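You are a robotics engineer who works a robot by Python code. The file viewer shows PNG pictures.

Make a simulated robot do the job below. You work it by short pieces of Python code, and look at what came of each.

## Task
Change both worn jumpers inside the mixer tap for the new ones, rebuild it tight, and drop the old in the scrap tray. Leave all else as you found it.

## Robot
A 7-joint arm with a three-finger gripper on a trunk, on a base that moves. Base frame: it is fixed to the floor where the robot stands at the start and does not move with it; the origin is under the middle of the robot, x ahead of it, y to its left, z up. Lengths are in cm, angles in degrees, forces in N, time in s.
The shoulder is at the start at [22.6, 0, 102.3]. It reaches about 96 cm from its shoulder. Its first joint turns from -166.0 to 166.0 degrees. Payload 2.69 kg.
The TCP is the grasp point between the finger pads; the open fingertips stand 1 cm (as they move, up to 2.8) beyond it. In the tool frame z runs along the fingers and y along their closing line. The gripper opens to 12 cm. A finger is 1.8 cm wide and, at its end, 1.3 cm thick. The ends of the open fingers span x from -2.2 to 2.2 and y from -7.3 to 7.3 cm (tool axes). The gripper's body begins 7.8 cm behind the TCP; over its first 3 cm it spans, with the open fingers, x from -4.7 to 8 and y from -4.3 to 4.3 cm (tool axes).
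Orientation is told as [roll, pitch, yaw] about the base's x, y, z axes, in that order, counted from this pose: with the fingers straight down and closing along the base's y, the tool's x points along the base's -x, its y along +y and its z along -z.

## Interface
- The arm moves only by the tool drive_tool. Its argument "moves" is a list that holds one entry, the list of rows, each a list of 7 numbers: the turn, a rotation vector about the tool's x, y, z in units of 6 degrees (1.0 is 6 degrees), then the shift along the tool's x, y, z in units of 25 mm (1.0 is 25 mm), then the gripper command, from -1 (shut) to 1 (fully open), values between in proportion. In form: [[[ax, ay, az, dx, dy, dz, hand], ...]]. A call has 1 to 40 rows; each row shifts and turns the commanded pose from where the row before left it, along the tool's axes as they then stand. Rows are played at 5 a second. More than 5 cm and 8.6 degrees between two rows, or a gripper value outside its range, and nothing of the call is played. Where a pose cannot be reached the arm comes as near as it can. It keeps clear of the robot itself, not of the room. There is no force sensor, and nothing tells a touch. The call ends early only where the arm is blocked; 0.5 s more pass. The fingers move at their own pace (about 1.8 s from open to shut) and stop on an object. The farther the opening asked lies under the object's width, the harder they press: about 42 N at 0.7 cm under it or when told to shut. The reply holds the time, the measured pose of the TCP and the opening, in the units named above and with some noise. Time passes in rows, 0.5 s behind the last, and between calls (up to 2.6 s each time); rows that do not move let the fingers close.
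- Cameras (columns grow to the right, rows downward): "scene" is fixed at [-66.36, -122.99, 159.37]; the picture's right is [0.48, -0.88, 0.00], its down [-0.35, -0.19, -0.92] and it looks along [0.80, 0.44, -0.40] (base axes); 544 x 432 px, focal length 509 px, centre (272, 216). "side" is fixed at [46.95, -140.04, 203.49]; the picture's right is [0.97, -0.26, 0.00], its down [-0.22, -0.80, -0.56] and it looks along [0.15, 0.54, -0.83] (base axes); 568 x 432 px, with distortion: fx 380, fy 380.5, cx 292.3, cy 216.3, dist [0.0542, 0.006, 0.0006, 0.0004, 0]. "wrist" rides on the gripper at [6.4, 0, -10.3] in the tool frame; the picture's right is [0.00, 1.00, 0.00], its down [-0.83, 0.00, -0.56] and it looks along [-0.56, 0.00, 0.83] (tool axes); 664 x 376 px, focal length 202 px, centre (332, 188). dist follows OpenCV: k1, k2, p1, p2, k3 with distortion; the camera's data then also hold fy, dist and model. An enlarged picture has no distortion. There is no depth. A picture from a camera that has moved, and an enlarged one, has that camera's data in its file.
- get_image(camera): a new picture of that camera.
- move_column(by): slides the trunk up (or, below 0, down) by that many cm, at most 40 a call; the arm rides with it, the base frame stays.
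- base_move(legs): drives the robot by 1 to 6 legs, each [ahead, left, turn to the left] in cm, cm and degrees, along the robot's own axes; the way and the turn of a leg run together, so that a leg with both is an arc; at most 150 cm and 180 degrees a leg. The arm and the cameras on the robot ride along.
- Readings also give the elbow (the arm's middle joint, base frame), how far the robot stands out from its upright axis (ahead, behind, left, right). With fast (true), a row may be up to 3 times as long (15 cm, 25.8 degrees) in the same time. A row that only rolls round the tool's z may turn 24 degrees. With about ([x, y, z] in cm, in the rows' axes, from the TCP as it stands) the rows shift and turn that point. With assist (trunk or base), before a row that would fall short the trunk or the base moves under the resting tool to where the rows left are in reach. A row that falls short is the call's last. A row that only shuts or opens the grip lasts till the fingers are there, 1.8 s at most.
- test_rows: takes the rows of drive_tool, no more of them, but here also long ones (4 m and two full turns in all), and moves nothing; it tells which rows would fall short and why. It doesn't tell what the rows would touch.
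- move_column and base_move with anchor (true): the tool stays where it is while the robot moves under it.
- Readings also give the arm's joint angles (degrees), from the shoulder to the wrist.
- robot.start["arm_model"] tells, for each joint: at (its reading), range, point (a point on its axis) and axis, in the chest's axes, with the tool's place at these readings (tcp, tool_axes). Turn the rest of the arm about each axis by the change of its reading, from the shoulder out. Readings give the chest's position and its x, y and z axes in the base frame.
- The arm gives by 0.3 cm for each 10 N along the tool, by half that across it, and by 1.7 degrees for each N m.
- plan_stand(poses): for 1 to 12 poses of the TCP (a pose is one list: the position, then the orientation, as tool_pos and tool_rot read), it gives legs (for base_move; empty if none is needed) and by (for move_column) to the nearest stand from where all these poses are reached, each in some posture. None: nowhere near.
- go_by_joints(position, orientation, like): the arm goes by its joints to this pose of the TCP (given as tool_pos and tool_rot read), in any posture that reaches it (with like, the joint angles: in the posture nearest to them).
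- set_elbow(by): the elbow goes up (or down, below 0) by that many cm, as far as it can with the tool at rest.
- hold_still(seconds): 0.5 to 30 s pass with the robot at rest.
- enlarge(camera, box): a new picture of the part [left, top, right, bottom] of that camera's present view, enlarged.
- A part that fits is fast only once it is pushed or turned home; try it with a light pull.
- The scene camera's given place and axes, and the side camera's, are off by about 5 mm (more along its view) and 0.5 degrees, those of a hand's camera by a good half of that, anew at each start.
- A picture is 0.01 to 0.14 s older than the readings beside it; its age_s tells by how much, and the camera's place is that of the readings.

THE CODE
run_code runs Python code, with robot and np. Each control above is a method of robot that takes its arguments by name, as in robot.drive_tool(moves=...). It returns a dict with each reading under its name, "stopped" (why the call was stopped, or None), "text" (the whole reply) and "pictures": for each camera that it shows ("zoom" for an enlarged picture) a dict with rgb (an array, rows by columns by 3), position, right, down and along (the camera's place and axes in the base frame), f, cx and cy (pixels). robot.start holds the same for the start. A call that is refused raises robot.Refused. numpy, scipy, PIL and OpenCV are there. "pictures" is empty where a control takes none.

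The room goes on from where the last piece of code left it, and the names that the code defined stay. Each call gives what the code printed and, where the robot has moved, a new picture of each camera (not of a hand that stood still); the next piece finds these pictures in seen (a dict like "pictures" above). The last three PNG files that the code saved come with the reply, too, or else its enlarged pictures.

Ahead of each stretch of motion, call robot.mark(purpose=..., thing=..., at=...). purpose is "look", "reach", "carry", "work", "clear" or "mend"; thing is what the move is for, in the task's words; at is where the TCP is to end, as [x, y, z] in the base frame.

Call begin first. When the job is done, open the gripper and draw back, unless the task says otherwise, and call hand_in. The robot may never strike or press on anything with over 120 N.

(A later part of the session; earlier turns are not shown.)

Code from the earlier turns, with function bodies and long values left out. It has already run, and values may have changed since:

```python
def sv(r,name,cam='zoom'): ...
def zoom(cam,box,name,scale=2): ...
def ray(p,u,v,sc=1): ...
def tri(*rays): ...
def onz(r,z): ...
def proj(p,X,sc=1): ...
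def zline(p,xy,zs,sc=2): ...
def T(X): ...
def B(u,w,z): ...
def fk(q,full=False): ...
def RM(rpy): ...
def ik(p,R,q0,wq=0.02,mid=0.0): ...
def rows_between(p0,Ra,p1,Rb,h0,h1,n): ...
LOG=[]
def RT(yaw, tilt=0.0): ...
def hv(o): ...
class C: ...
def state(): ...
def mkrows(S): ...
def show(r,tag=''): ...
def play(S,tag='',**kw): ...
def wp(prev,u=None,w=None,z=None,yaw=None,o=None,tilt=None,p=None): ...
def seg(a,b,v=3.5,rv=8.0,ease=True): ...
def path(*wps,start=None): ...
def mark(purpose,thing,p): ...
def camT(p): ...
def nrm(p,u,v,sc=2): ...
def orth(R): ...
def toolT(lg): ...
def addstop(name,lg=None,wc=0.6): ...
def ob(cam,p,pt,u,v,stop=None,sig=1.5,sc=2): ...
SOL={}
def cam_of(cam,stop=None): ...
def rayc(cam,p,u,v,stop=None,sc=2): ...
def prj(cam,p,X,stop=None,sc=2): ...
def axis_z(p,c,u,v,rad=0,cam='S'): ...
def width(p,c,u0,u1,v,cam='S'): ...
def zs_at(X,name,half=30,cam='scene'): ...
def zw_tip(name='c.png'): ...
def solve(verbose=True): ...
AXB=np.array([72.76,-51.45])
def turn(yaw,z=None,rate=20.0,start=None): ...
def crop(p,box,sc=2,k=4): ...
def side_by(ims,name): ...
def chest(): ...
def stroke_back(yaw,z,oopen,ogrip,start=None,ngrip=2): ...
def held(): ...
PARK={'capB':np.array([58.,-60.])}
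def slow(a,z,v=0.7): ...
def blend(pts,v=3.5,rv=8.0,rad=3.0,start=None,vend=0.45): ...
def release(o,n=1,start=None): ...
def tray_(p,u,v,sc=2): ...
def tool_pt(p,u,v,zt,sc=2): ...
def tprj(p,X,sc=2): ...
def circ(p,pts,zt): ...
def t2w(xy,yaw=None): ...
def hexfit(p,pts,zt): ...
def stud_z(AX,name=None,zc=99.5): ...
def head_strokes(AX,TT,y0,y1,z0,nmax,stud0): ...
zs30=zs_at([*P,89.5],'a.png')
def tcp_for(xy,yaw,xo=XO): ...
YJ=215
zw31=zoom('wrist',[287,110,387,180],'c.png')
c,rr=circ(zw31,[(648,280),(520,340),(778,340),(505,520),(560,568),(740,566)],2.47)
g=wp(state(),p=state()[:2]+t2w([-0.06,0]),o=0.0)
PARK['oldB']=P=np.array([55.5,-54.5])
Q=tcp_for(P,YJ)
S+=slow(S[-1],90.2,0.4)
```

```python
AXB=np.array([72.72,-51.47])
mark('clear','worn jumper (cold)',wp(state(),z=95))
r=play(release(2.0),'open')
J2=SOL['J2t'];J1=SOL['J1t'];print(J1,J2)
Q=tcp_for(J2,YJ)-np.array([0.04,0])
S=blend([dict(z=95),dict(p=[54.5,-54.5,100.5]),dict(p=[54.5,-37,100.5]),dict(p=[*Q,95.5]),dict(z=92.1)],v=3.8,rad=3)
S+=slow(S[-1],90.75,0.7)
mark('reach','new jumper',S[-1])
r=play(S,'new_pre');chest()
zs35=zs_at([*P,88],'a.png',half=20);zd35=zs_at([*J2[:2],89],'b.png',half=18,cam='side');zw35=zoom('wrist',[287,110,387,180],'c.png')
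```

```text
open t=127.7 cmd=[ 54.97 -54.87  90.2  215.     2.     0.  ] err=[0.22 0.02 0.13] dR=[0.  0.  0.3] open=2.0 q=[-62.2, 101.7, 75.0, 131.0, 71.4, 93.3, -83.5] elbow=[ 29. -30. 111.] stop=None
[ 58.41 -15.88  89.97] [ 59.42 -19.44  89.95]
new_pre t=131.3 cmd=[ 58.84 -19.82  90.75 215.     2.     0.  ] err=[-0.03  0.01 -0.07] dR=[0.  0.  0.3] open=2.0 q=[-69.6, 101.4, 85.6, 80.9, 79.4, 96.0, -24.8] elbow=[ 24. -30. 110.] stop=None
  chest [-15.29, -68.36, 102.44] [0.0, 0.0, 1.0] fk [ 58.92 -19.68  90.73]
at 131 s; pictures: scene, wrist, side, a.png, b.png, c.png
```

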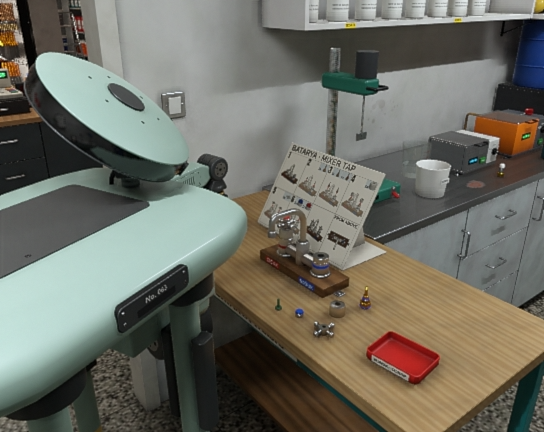

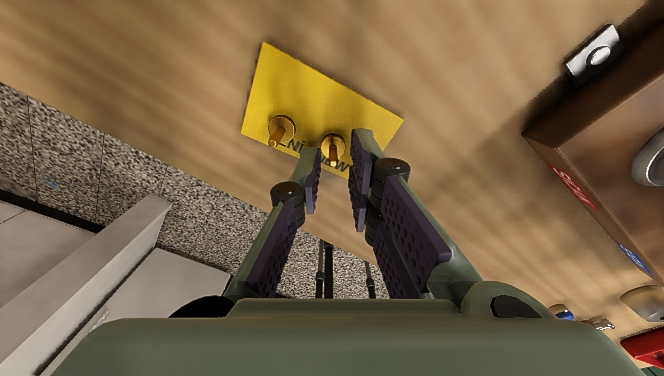

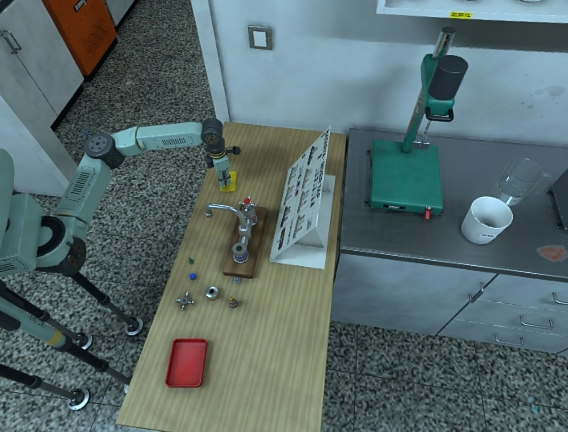

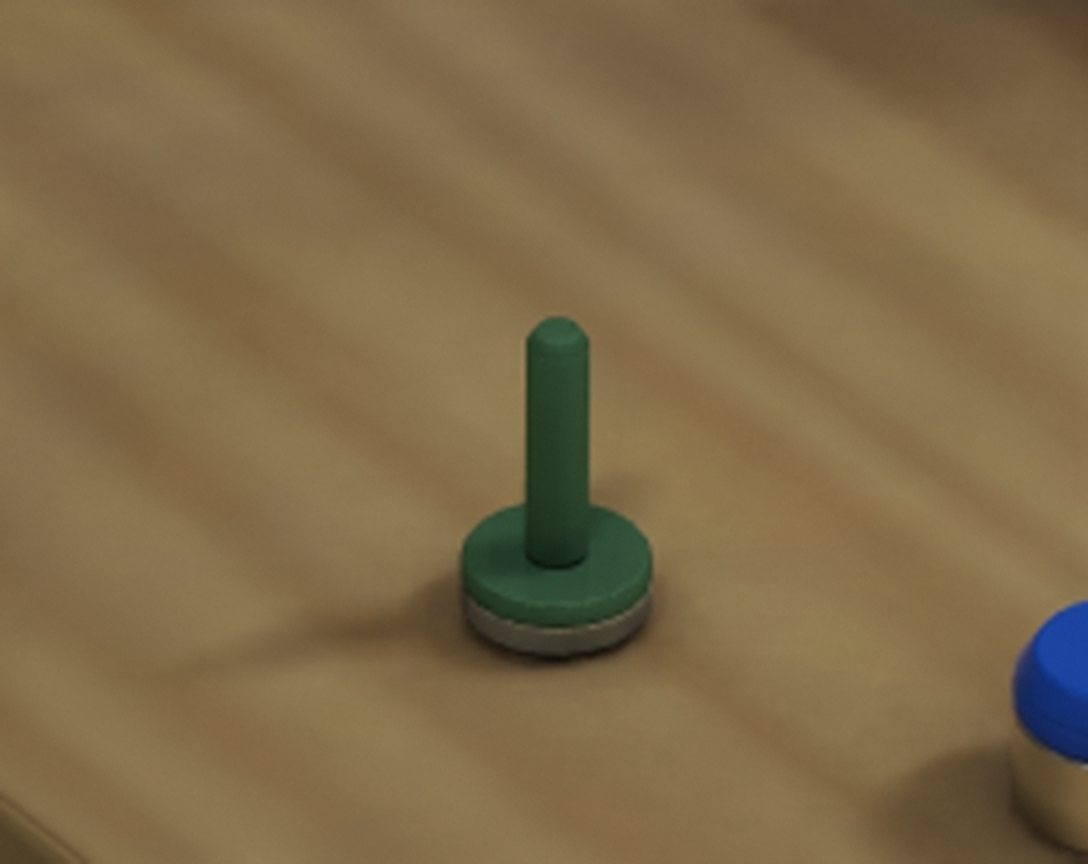

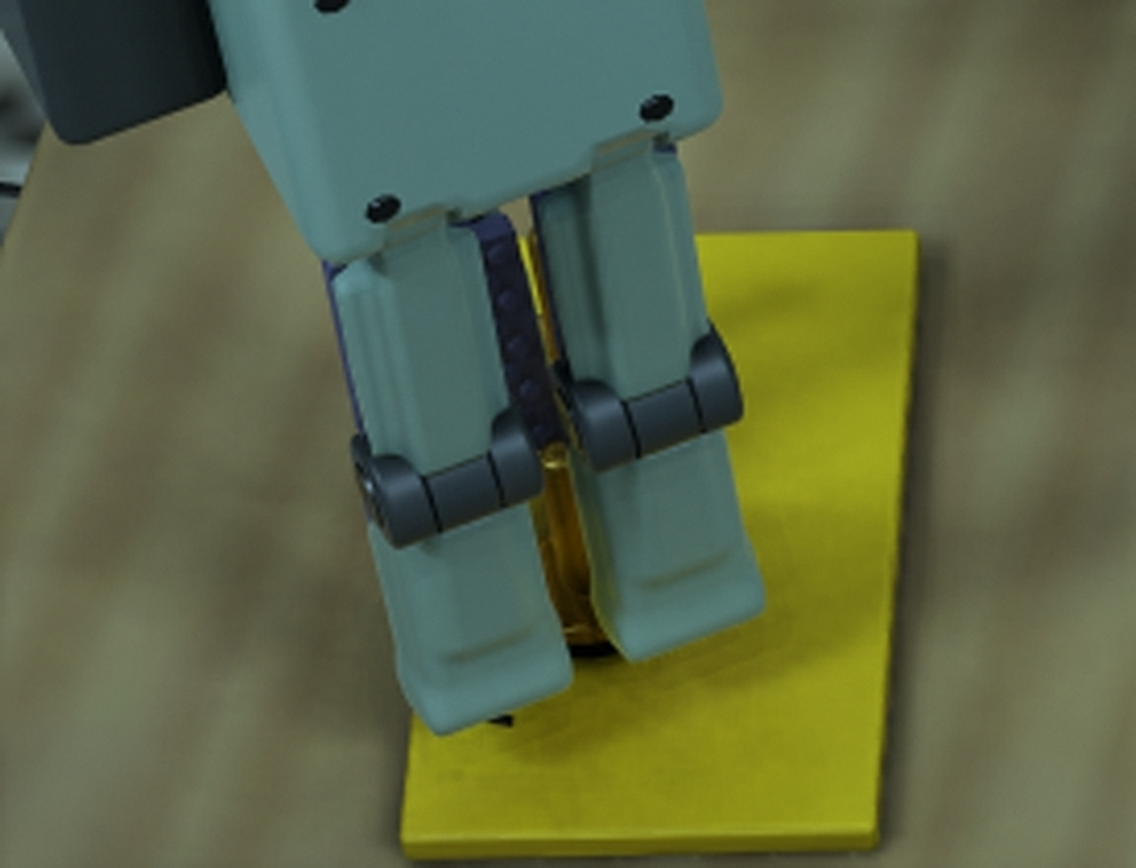

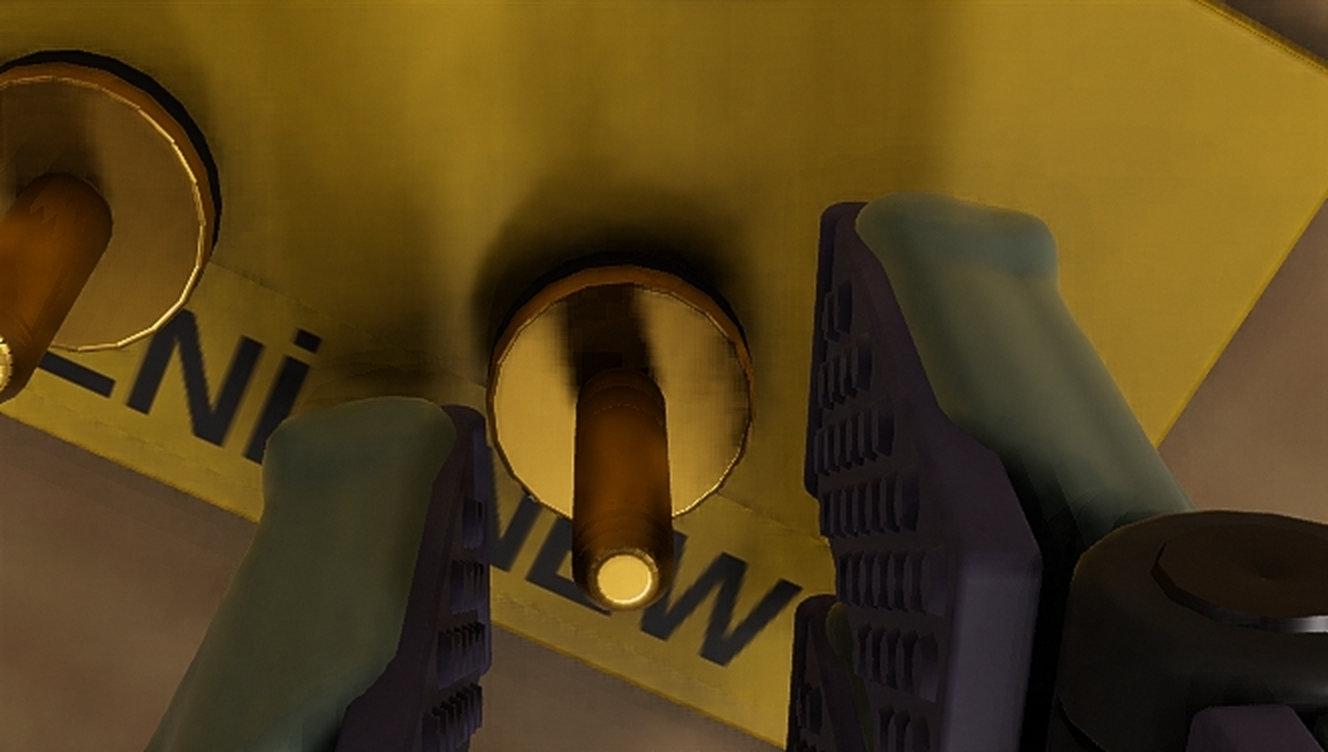

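```python
print('old',axis_z(zs35,P,558,331),axis_z(zs35,P,557,553),axis_z(zs35,P,555,657,0.88),width(zs35,P,462,653,560))
for z1 in (0.6,0.7,0.8,0.9):
    c,rr=circ(zw35,[(620,282),(491,410),(751,410),(530,312),(712,316),(520,485),(722,487)],z1+2.42)
    print(z1,tool_pt(zw35,624,578,z1),c,round(rr,3),'J1',tool_pt(zw35,66,210,z1+2.42))
```

```text
old (np.float64(89.58822558181615), np.float64(0.20762389987138827)) (np.float64(87.17908757921313), np.float64(0.20627800908726016)) (np.float64(86.63323317271349), np.float64(0.19143428491675835)) (np.float64(1.77), np.float64(0.21))
0.6 [ 0.6  -0.15  0.6 ] [ 0.61 -0.16] 0.861 J1 [ 1.9  -3.61  3.02]
0.7 [ 0.55 -0.15  0.7 ] [ 0.56 -0.16] 0.867 J1 [ 1.87 -3.64  3.12]
0.8 [ 0.5  -0.15  0.8 ] [ 0.52 -0.16] 0.873 J1 [ 1.84 -3.66  3.22]
0.9 [ 0.45 -0.15  0.9 ] [ 0.48 -0.16] 0.88 J1 [ 1.81 -3.69  3.32]
at 131 s; pictures: none, as the robot has not moved
```

```python
a=wp(state(),p=state()[:2]+t2w([-0.15,-0.15]));g=wp(a,o=0.0)
mark('reach','new jumper',g)
r=play([a,a,g,g],'grip');chest()
zw36=zoom('wrist',[287,110,387,180],'a.png')
J2grip=state().copy()
assert 0.45<LOG[-1]['o']<0.7
Q=tcp_for(AXB,YJ,0.68)-np.array([0.04,0])
S=blend([dict(z=95),dict(p=[55,-36,100.6]),dict(p=[55,-49,100.8]),dict(p=[63,-53,100.8]),dict(p=[*Q,100.8]),dict(z=99.3)],v=3.8,rad=3)
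mark('carry','new jumper',[*Q,97.3])
r=play(S,'to_bore');chest()
zs37=zs_at([*AXB,96],'b.png',half=22);zw37=zoom('wrist',[287,100,387,170],'c.png')
```

```text
grip t=132.9 cmd=[ 58.63 -19.78  90.75 215.     0.     0.  ] err=[ 0.02  0.24 -0.04] dR=[ 0.06 -0.08  0.3 ] open=0.59 q=[-70.0, 101.4, 85.5, 81.2, 79.3, 96.0, -24.7] elbow=[ 24. -30. 110.] stop=None
  chest [-15.29, -68.35, 102.44] [0.0, 0.0, 1.0] fk [ 58.68 -19.64  90.76]
to_bore t=136.3 cmd=[ 72.12 -51.86  99.3  215.     0.     0.  ] err=[0.19 0.05 0.11] dR=[ 0.06 -0.08  0.3 ] open=0.59 q=[-41.0, 110.8, 79.7, 90.9, 68.8, 99.3, -66.0] elbow=[ 40. -37. 116.] stop=None
  chest [-15.34, -68.56, 102.5] [0.0, 0.0001, 1.0] fk [ 72.29 -51.92  99.41]
at 136 s; pictures: scene, wrist, side, a.png, b.png, c.png
```

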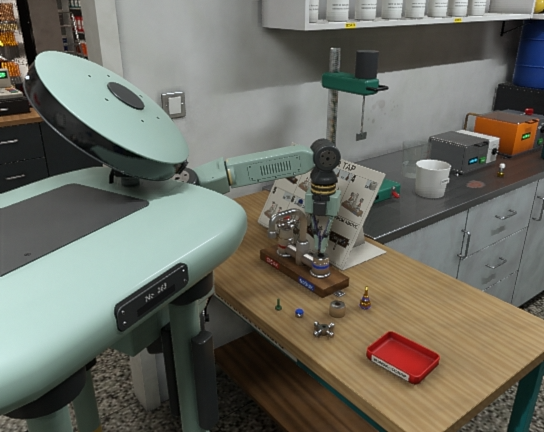

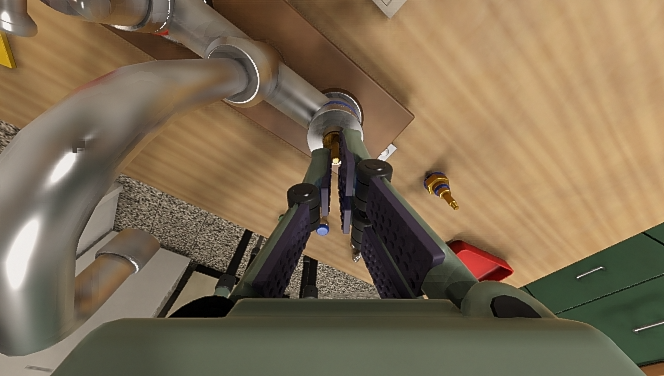

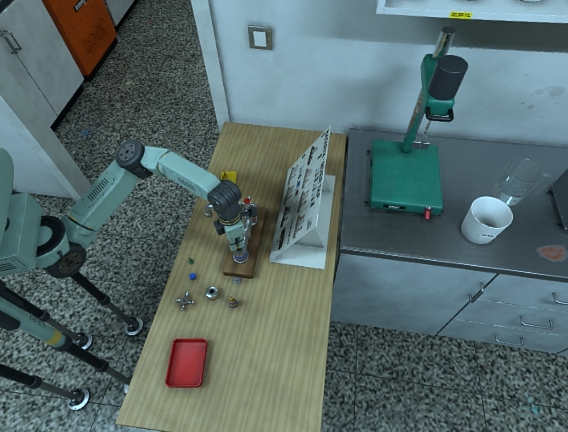

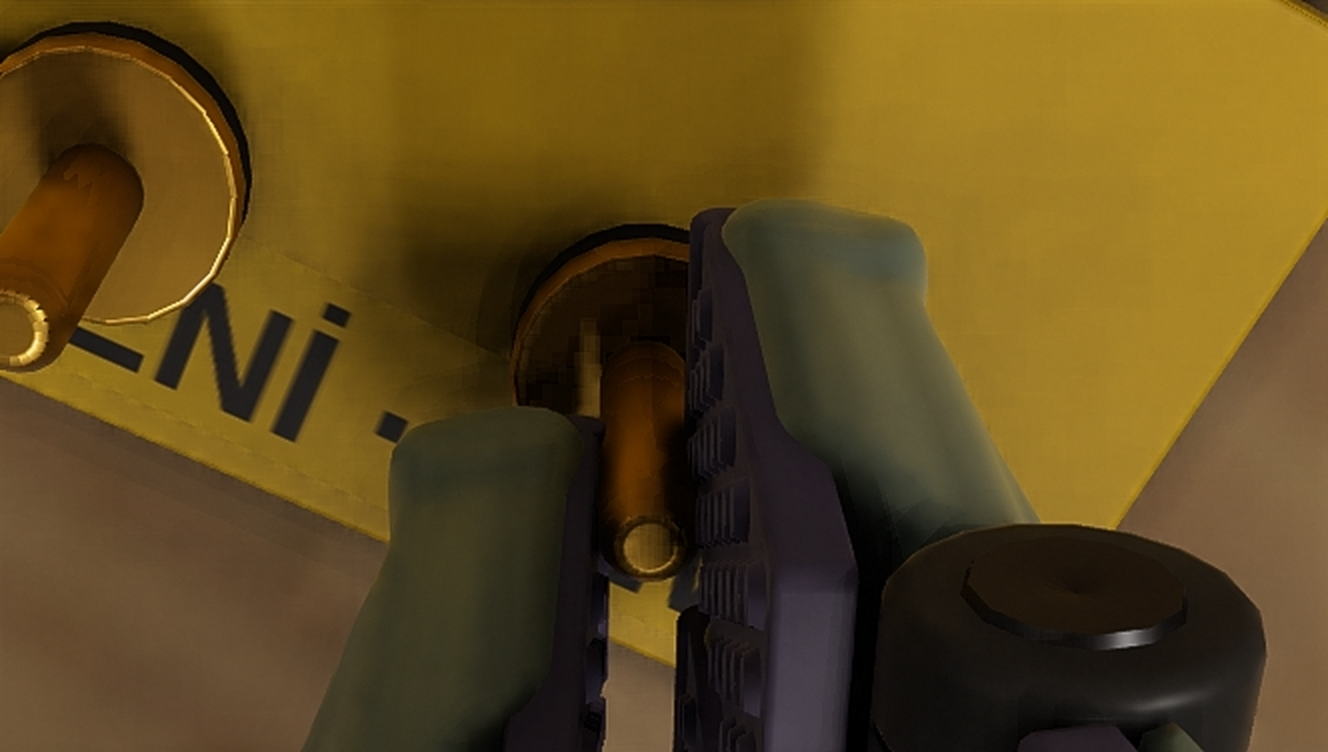

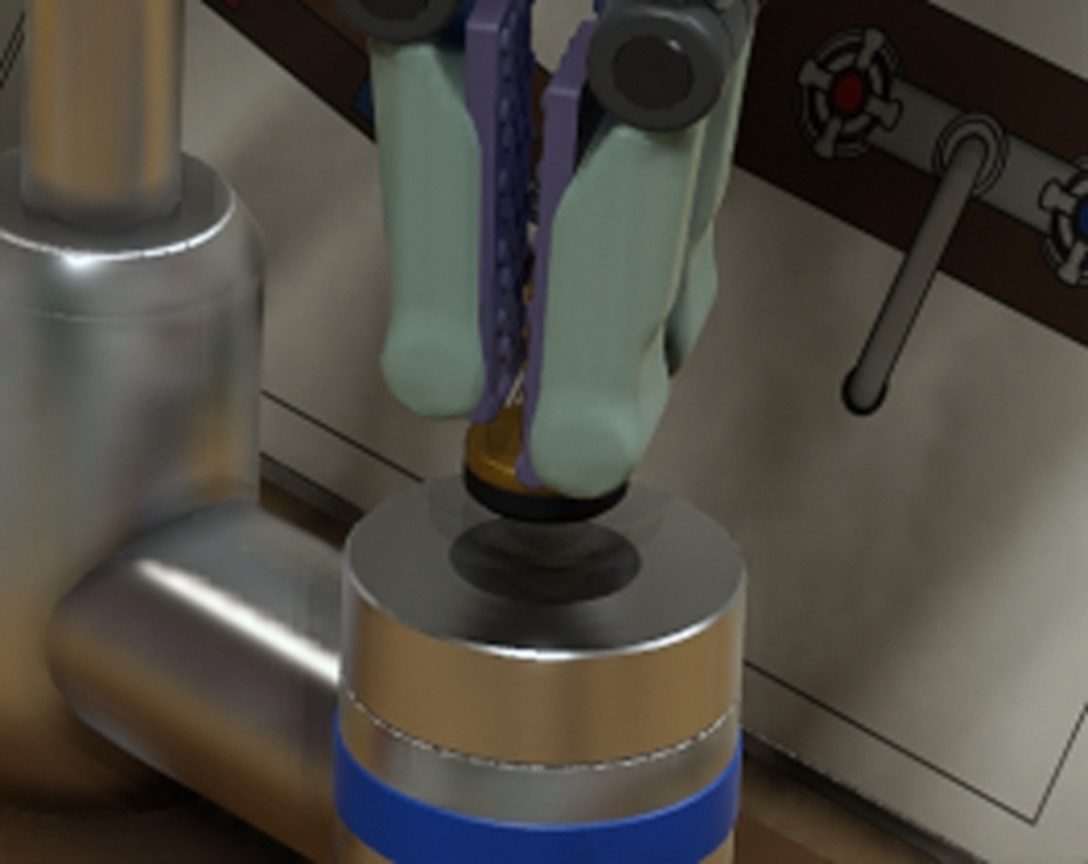

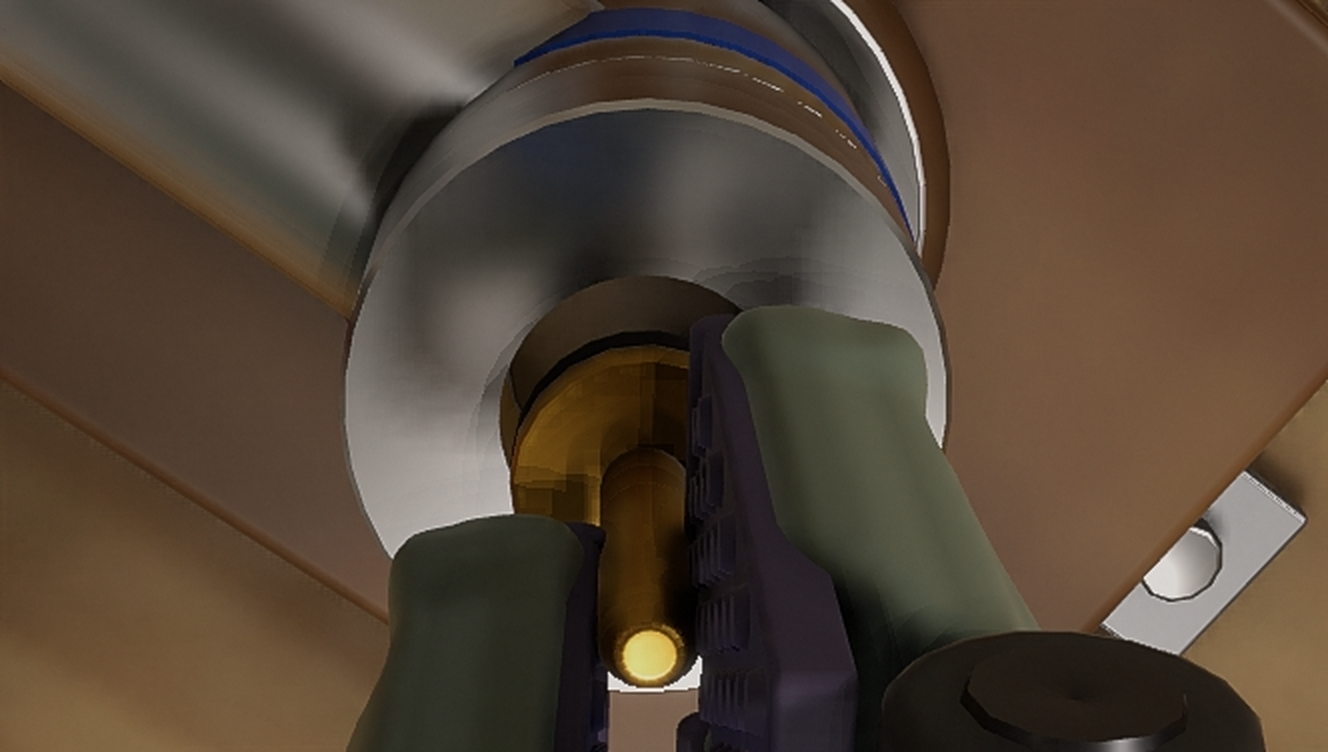

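```python
def circ_r(p,pts,R,z0):
    z=z0
    for i in range(6):
        c,rr=circ(p,pts,z);z=SOL['wm'][0][2]+(z-SOL['wm'][0][2])*R/rr
    return c,z
body=[(648,100),(343,410),(952,400),(430,188),(870,192),(388,555),(650,693)]
print(circ(zw37,body,4.52),circ_r(zw37,body,2.16,4.5))
print('bore',circ(zw37,[(648,276),(560,305),(520,350),(500,410),(735,302)],4.52))
print('stem',tool_pt(zw37,649,654,0.75))
print('washer',axis_z(zs37,AXB,546,523,0.88))
```

```text
(array([0.72, 0.03]), np.float64(2.1575695978077305)) (array([0.72, 0.03]), np.float64(4.536744104688012))
bore (array([0.68, 0.04]), np.float64(1.0568068071916574))
stem [ 0.72 -0.01  0.75]
washer (np.float64(95.74678480833582), np.float64(0.006778926220205584))
at 136 s; pictures: none, as the robot has not moved
```

```python
a=wp(state(),p=state()[:2]+t2w([0,0.03]))
S=slow(a,97.5,0.5)+[wp(a,z=97.15),wp(a,z=96.85)]
mark('work','new jumper',S[-1])
r=play(S,'seat');chest()
zs38=zs_at([*AXB,96],'b.png',half=22);zw38=zoom('wrist',[287,110,387,180],'c.png')
```

```text
seat t=137.7 cmd=[ 72.14 -51.88  96.85 215.     0.     0.  ] err=[0.05 0.05 0.35] dR=[ 0.21 -0.47  0.4 ] open=0.59 q=[-41.5, 109.4, 81.2, 93.1, 70.4, 97.1, -66.9] elbow=[ 40. -37. 115.] stop=None
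  chest [-15.39, -68.55, 102.53] [-0.0006, 0.0001, 1.0] fk [ 72.28 -51.95  97.24]
at 138 s; pictures: scene, wrist, side, b.png, c.png
```

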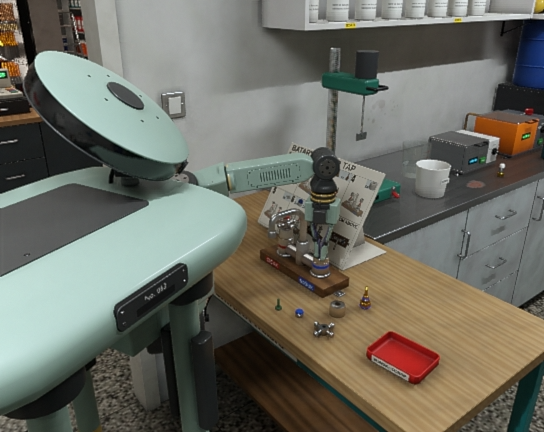

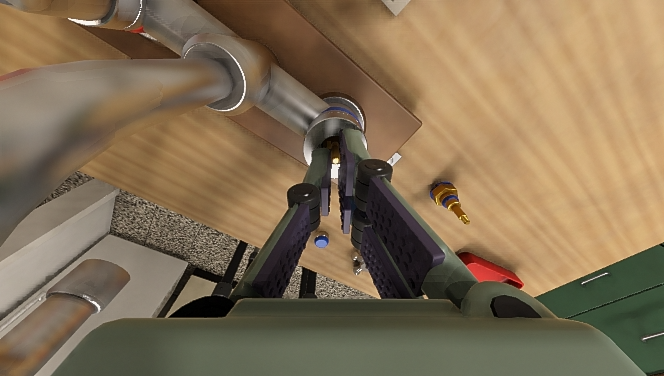

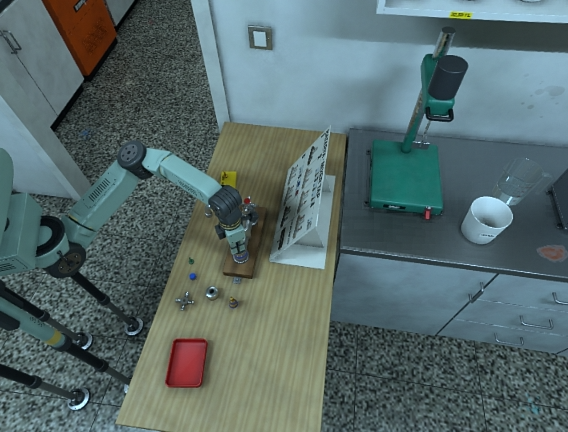

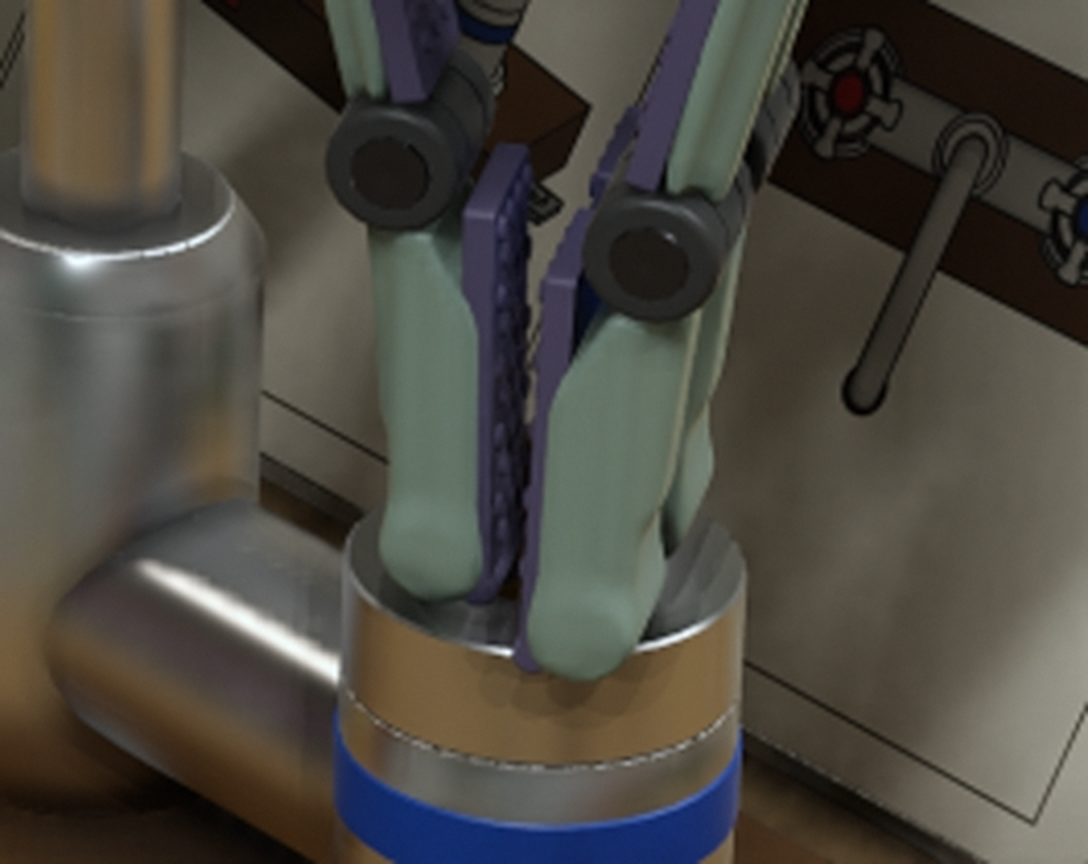

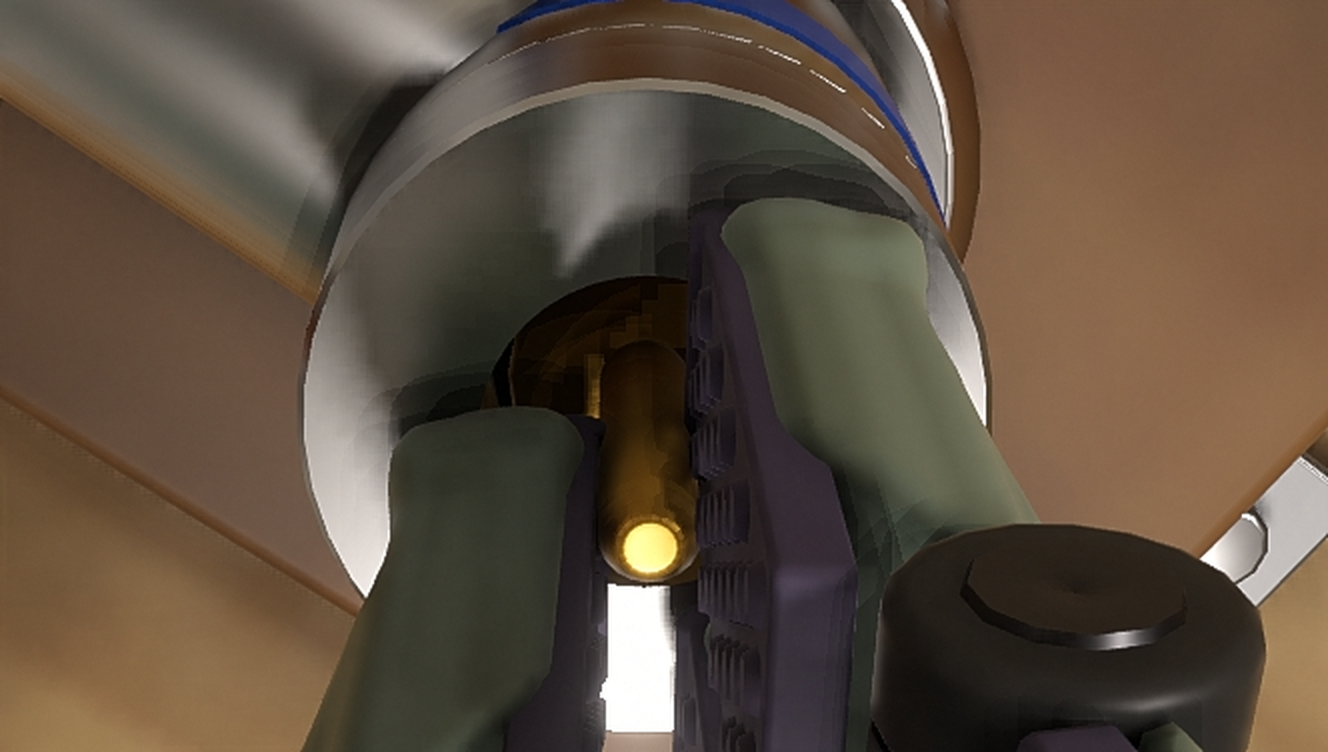

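```python
a=wp(state(),z=97.25)
mark('clear','new jumper',wp(a,z=101))
r=play([a,wp(a,o=1.9)],'open')
zs39=zs_at([*AXB,96],'a.png',half=22)
AXR=np.array([72.75,-36.52])
S=blend([dict(z=101),dict(p=[73,-51,110.6],o=3.3),dict(p=[72.9,-37,110.6],yaw=200),dict(p=[72.72,-36.52,105],yaw=195),dict(z=103.6)],v=3.5,rad=3.5)
S+=slow(S[-1],102.38,0.65)
print(robot.test_rows(moves=[mkrows(S)])['text'])
print(np.array(S)[:,:4])
```

```text
open t=138.4 cmd=[ 72.14 -51.88  97.25 215.     1.9    0.  ] err=[ 0.12  0.   -0.09] dR=[-0.02 -0.14  0.5 ] open=1.89 q=[-41.3, 109.3, 81.1, 92.6, 70.0, 97.3, -66.8] elbow=[ 40. -36. 115.] stop=None
every row is in reach
[[ 72.14 -51.88  98.72 215.  ]
 [ 72.25 -51.77 101.97 215.  ]
 [ 72.52 -51.5  105.2  215.  ]
 [ 72.8  -51.04 108.4  214.83]
 [ 72.97 -48.73 110.46 212.55]
 [ 72.96 -45.48 110.6  209.09]
 [ 72.94 -42.22 110.6  205.6 ]
 [ 72.91 -38.98 110.45 202.  ]
 [ 72.83 -36.82 108.31 197.98]
 [ 72.73 -36.55 105.06 195.29]
 [ 72.72 -36.52 103.6  195.  ]
 [ 72.72 -36.52 102.99 195.  ]
 [ 72.72 -36.52 102.38 195.  ]]
at 138 s; pictures: scene, wrist, side, a.png
```

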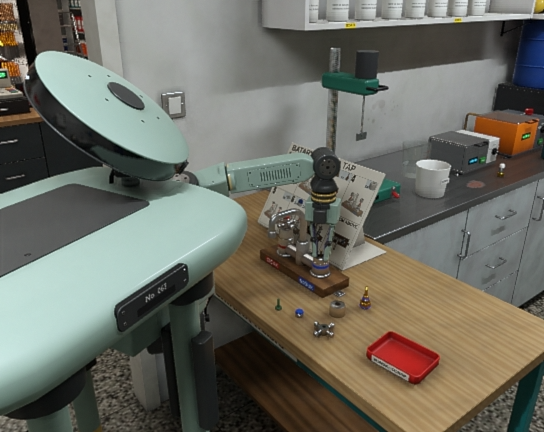

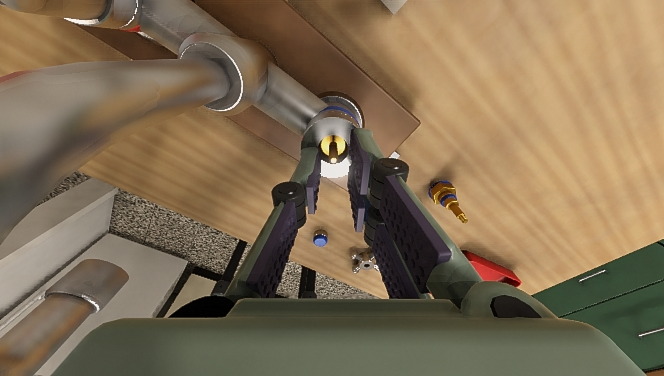

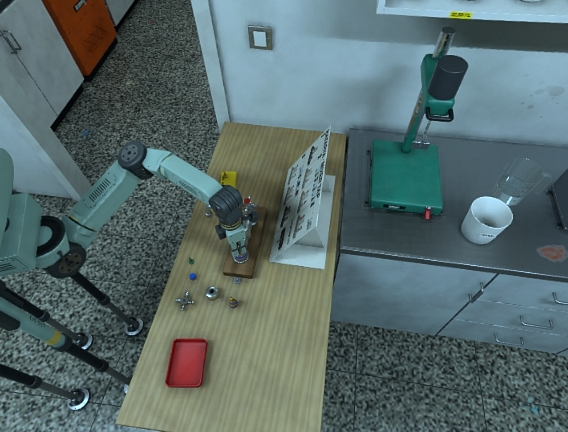

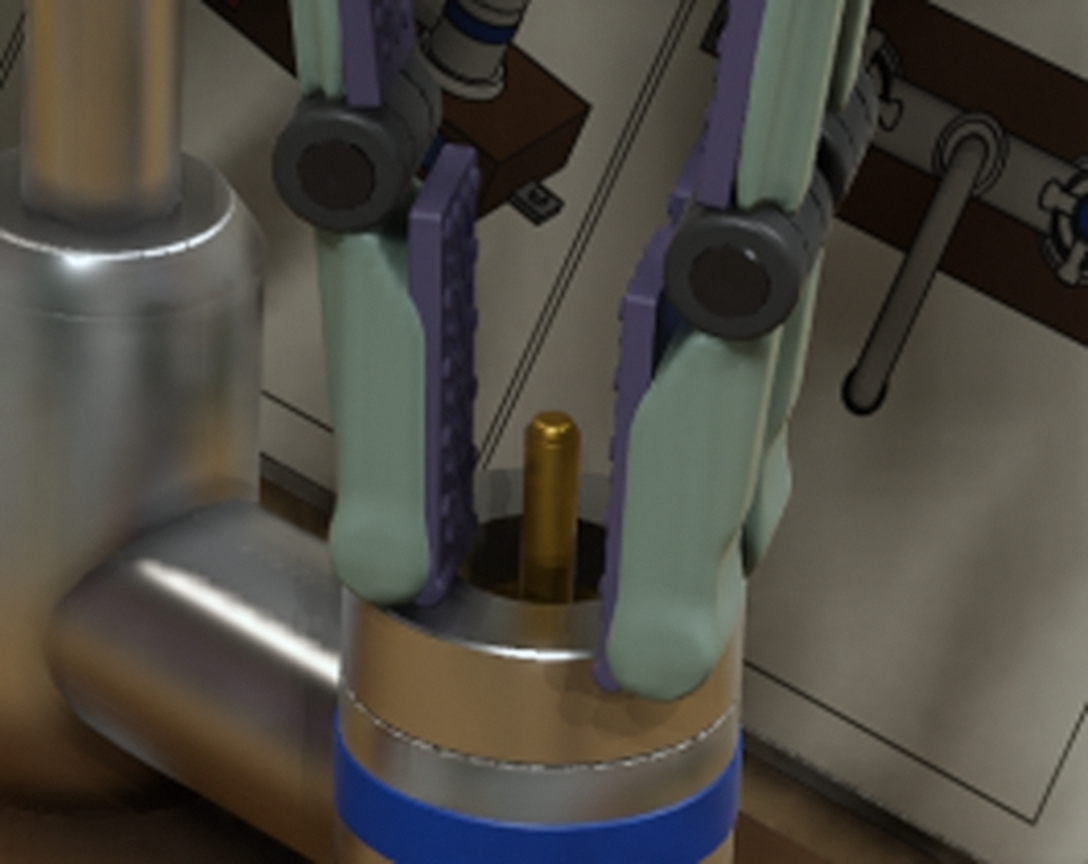

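```python
mark('reach','red cap',S[-1])
r=play(S,'capR_pre');chest()
zs40=zs_at([*AXR,100],'a.png',half=26);zd40=zs_at([*AXB,95.5],'b.png',half=16,cam='side');zw40=zoom('wrist',[272,110,412,200],'c.png')
```

```text
capR_pre t=141.4 cmd=[ 72.72 -36.52 102.38 195.     3.3    0.  ] err=[ 0.2  -0.07 -0.03] dR=[ 0.03 -0.1   0.2 ] open=3.28 q=[-44.7, 109.4, 79.1, 71.4, 74.5, 105.9, -23.2] elbow=[ 38. -35. 115.] stop=None
  chest [-15.33, -68.56, 102.5] [0.0001, 0.0, 1.0] fk [ 73.03 -36.7  102.35]
at 141 s; pictures: scene, wrist, side, a.png, b.png, c.png
```

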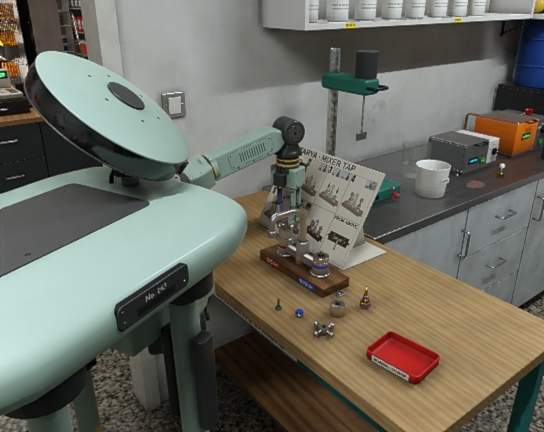

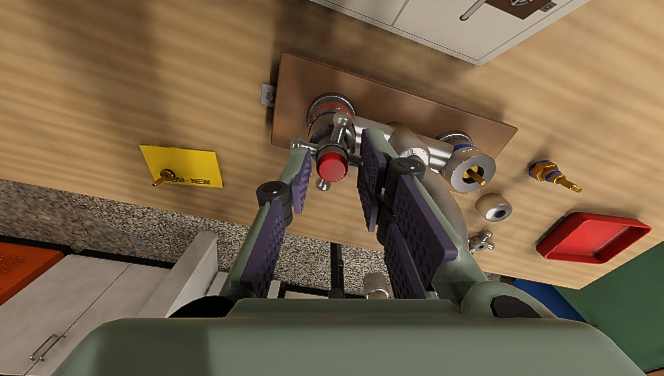

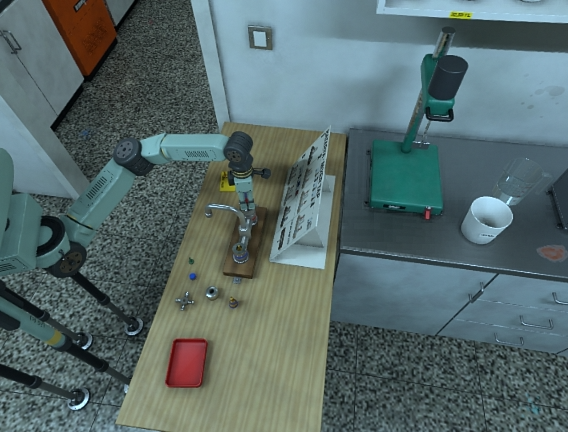

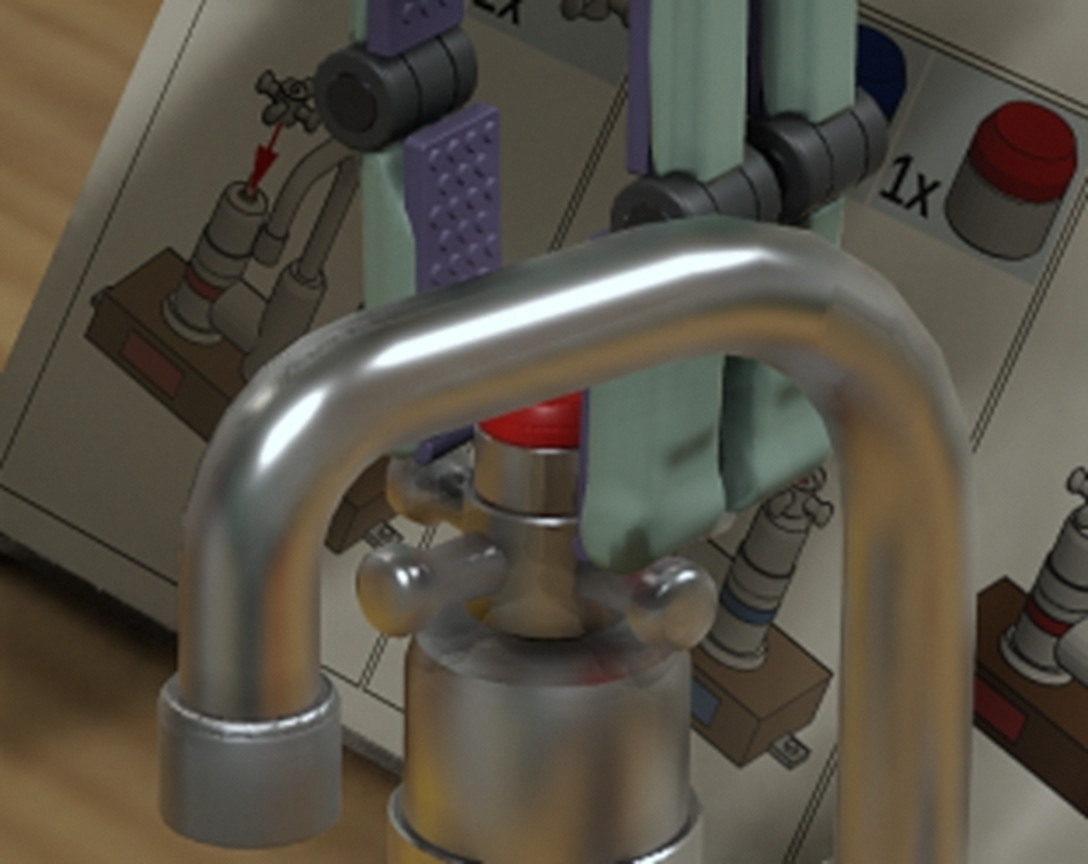

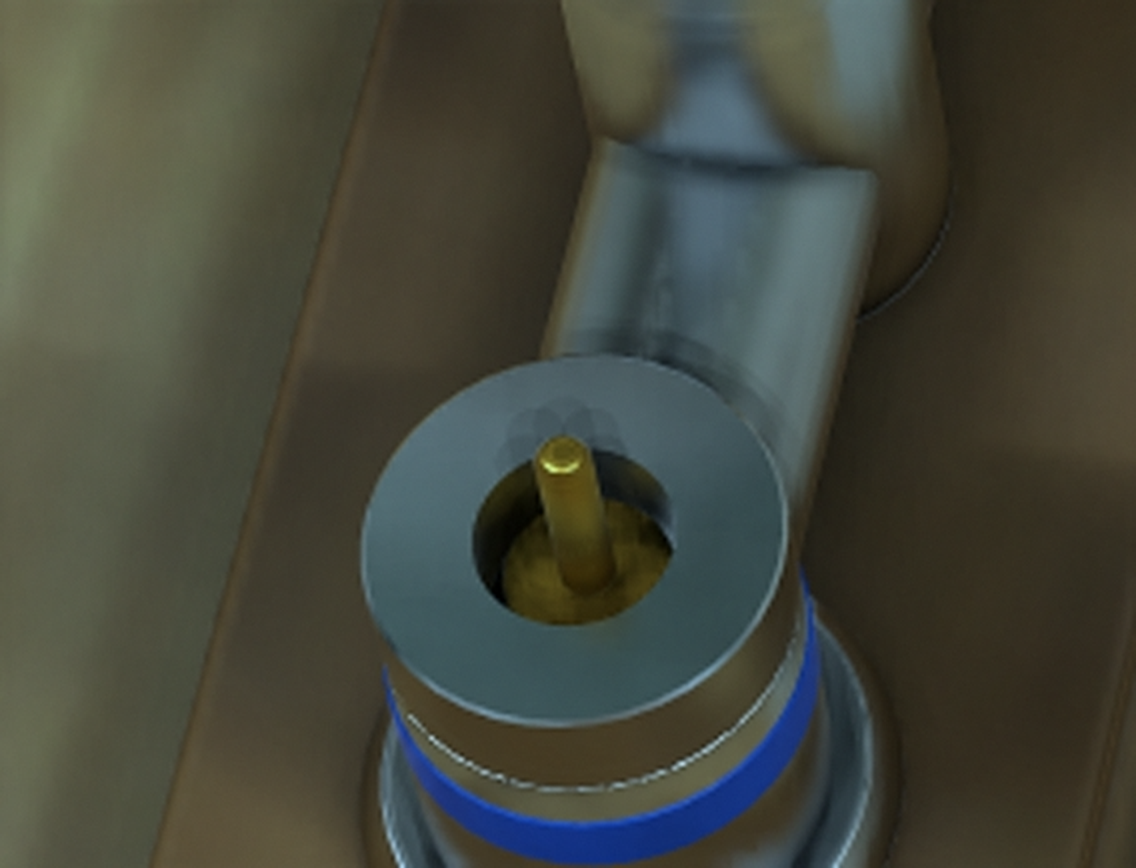

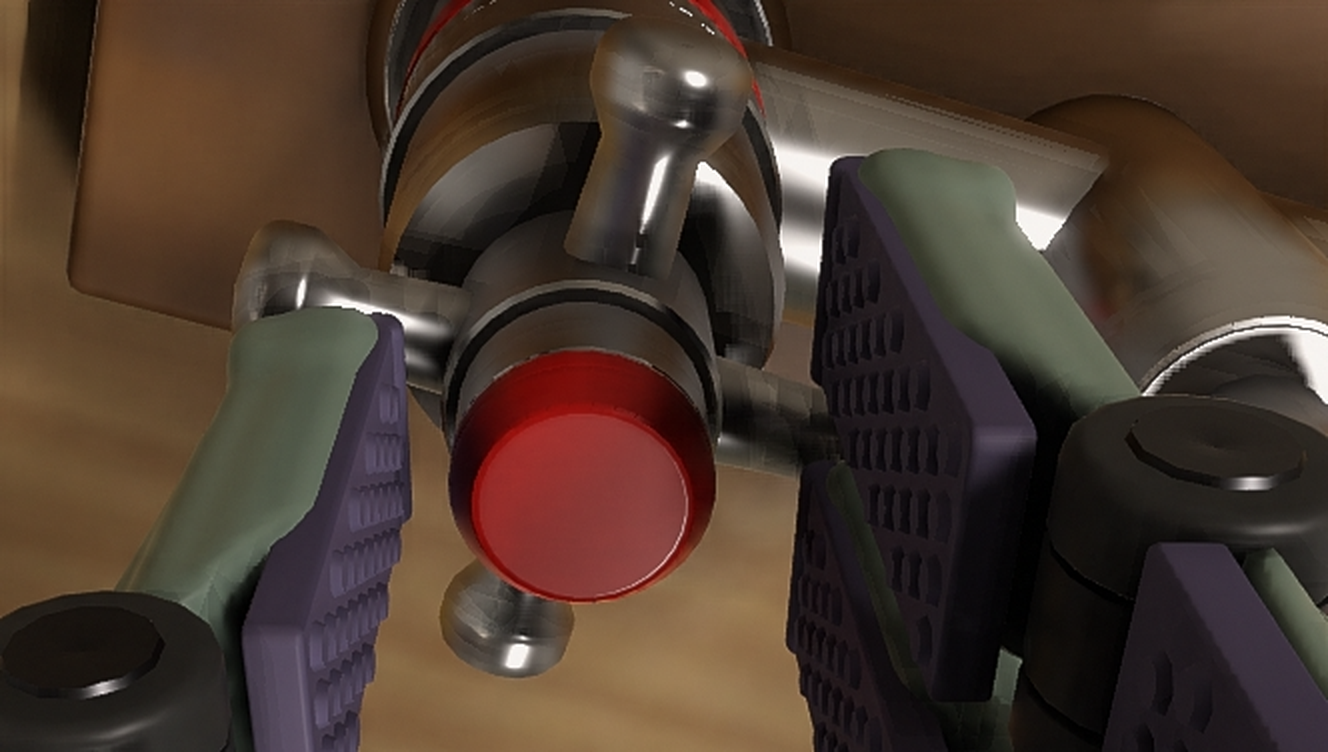

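```python
c=tool_pt(zw40,582,505,1.15);print(c,t2w(c[:2]-np.array([0,0.03])))
QR=state()[:2]+t2w(c[:2]-np.array([0,0.03]));print(QR)
a=wp(state(),p=QR);g=wp(a,o=1.0)
mark('work','red cap',wp(g,z=103.2))
S=[a,a,g,g,g]+[wp(g,yaw=200)]
S+=turn(338,z=102.55,start=S[-1],rate=22)
r=play(S,'unscrew');chest();TR=143
zs41=zs_at([*AXR,100],'a.png',half=26);zw41=zoom('wrist',[272,110,412,200],'b.png')
S=stroke_back(8,102.42,2.9,1.0,ngrip=3)
r=play(S,'regrip');chest()
zw42=zoom('wrist',[272,110,412,200],'c.png')
```

```text
[-0.15 -0.22  1.15] [-0.21  0.2 ]
[ 72.51 -36.32]
unscrew t=145.3 cmd=[ 72.51 -36.32 102.55 338.     1.     0.  ] err=[ 0.33 -0.15 -0.01] dR=[-0.13 -0.59 -0.2 ] open=1.99 q=[-46.2, 118.9, 91.2, 71.7, 62.0, 97.0, -162.2] elbow=[ 37. -37. 120.] stop=None
  chest [-15.38, -68.41, 102.44] [0.0007, -0.0003, 1.0] fk [ 72.77 -36.47 102.67]
regrip t=150.7 cmd=[ 72.51 -36.32 102.42   8.     1.     0.  ] err=[ 0.16 -0.16  0.16] dR=[-0.41  0.04  0.  ] open=2.04 q=[-44.8, 107.4, 76.1, 71.6, 76.8, 108.0, 163.7] elbow=[ 39. -35. 114.] stop=None
  chest [-15.35, -68.44, 102.41] [-0.0001, -0.0003, 1.0] fk [ 72.65 -36.44 102.43]
at 151 s; pictures: scene, wrist, side, a.png, b.png, c.png
```

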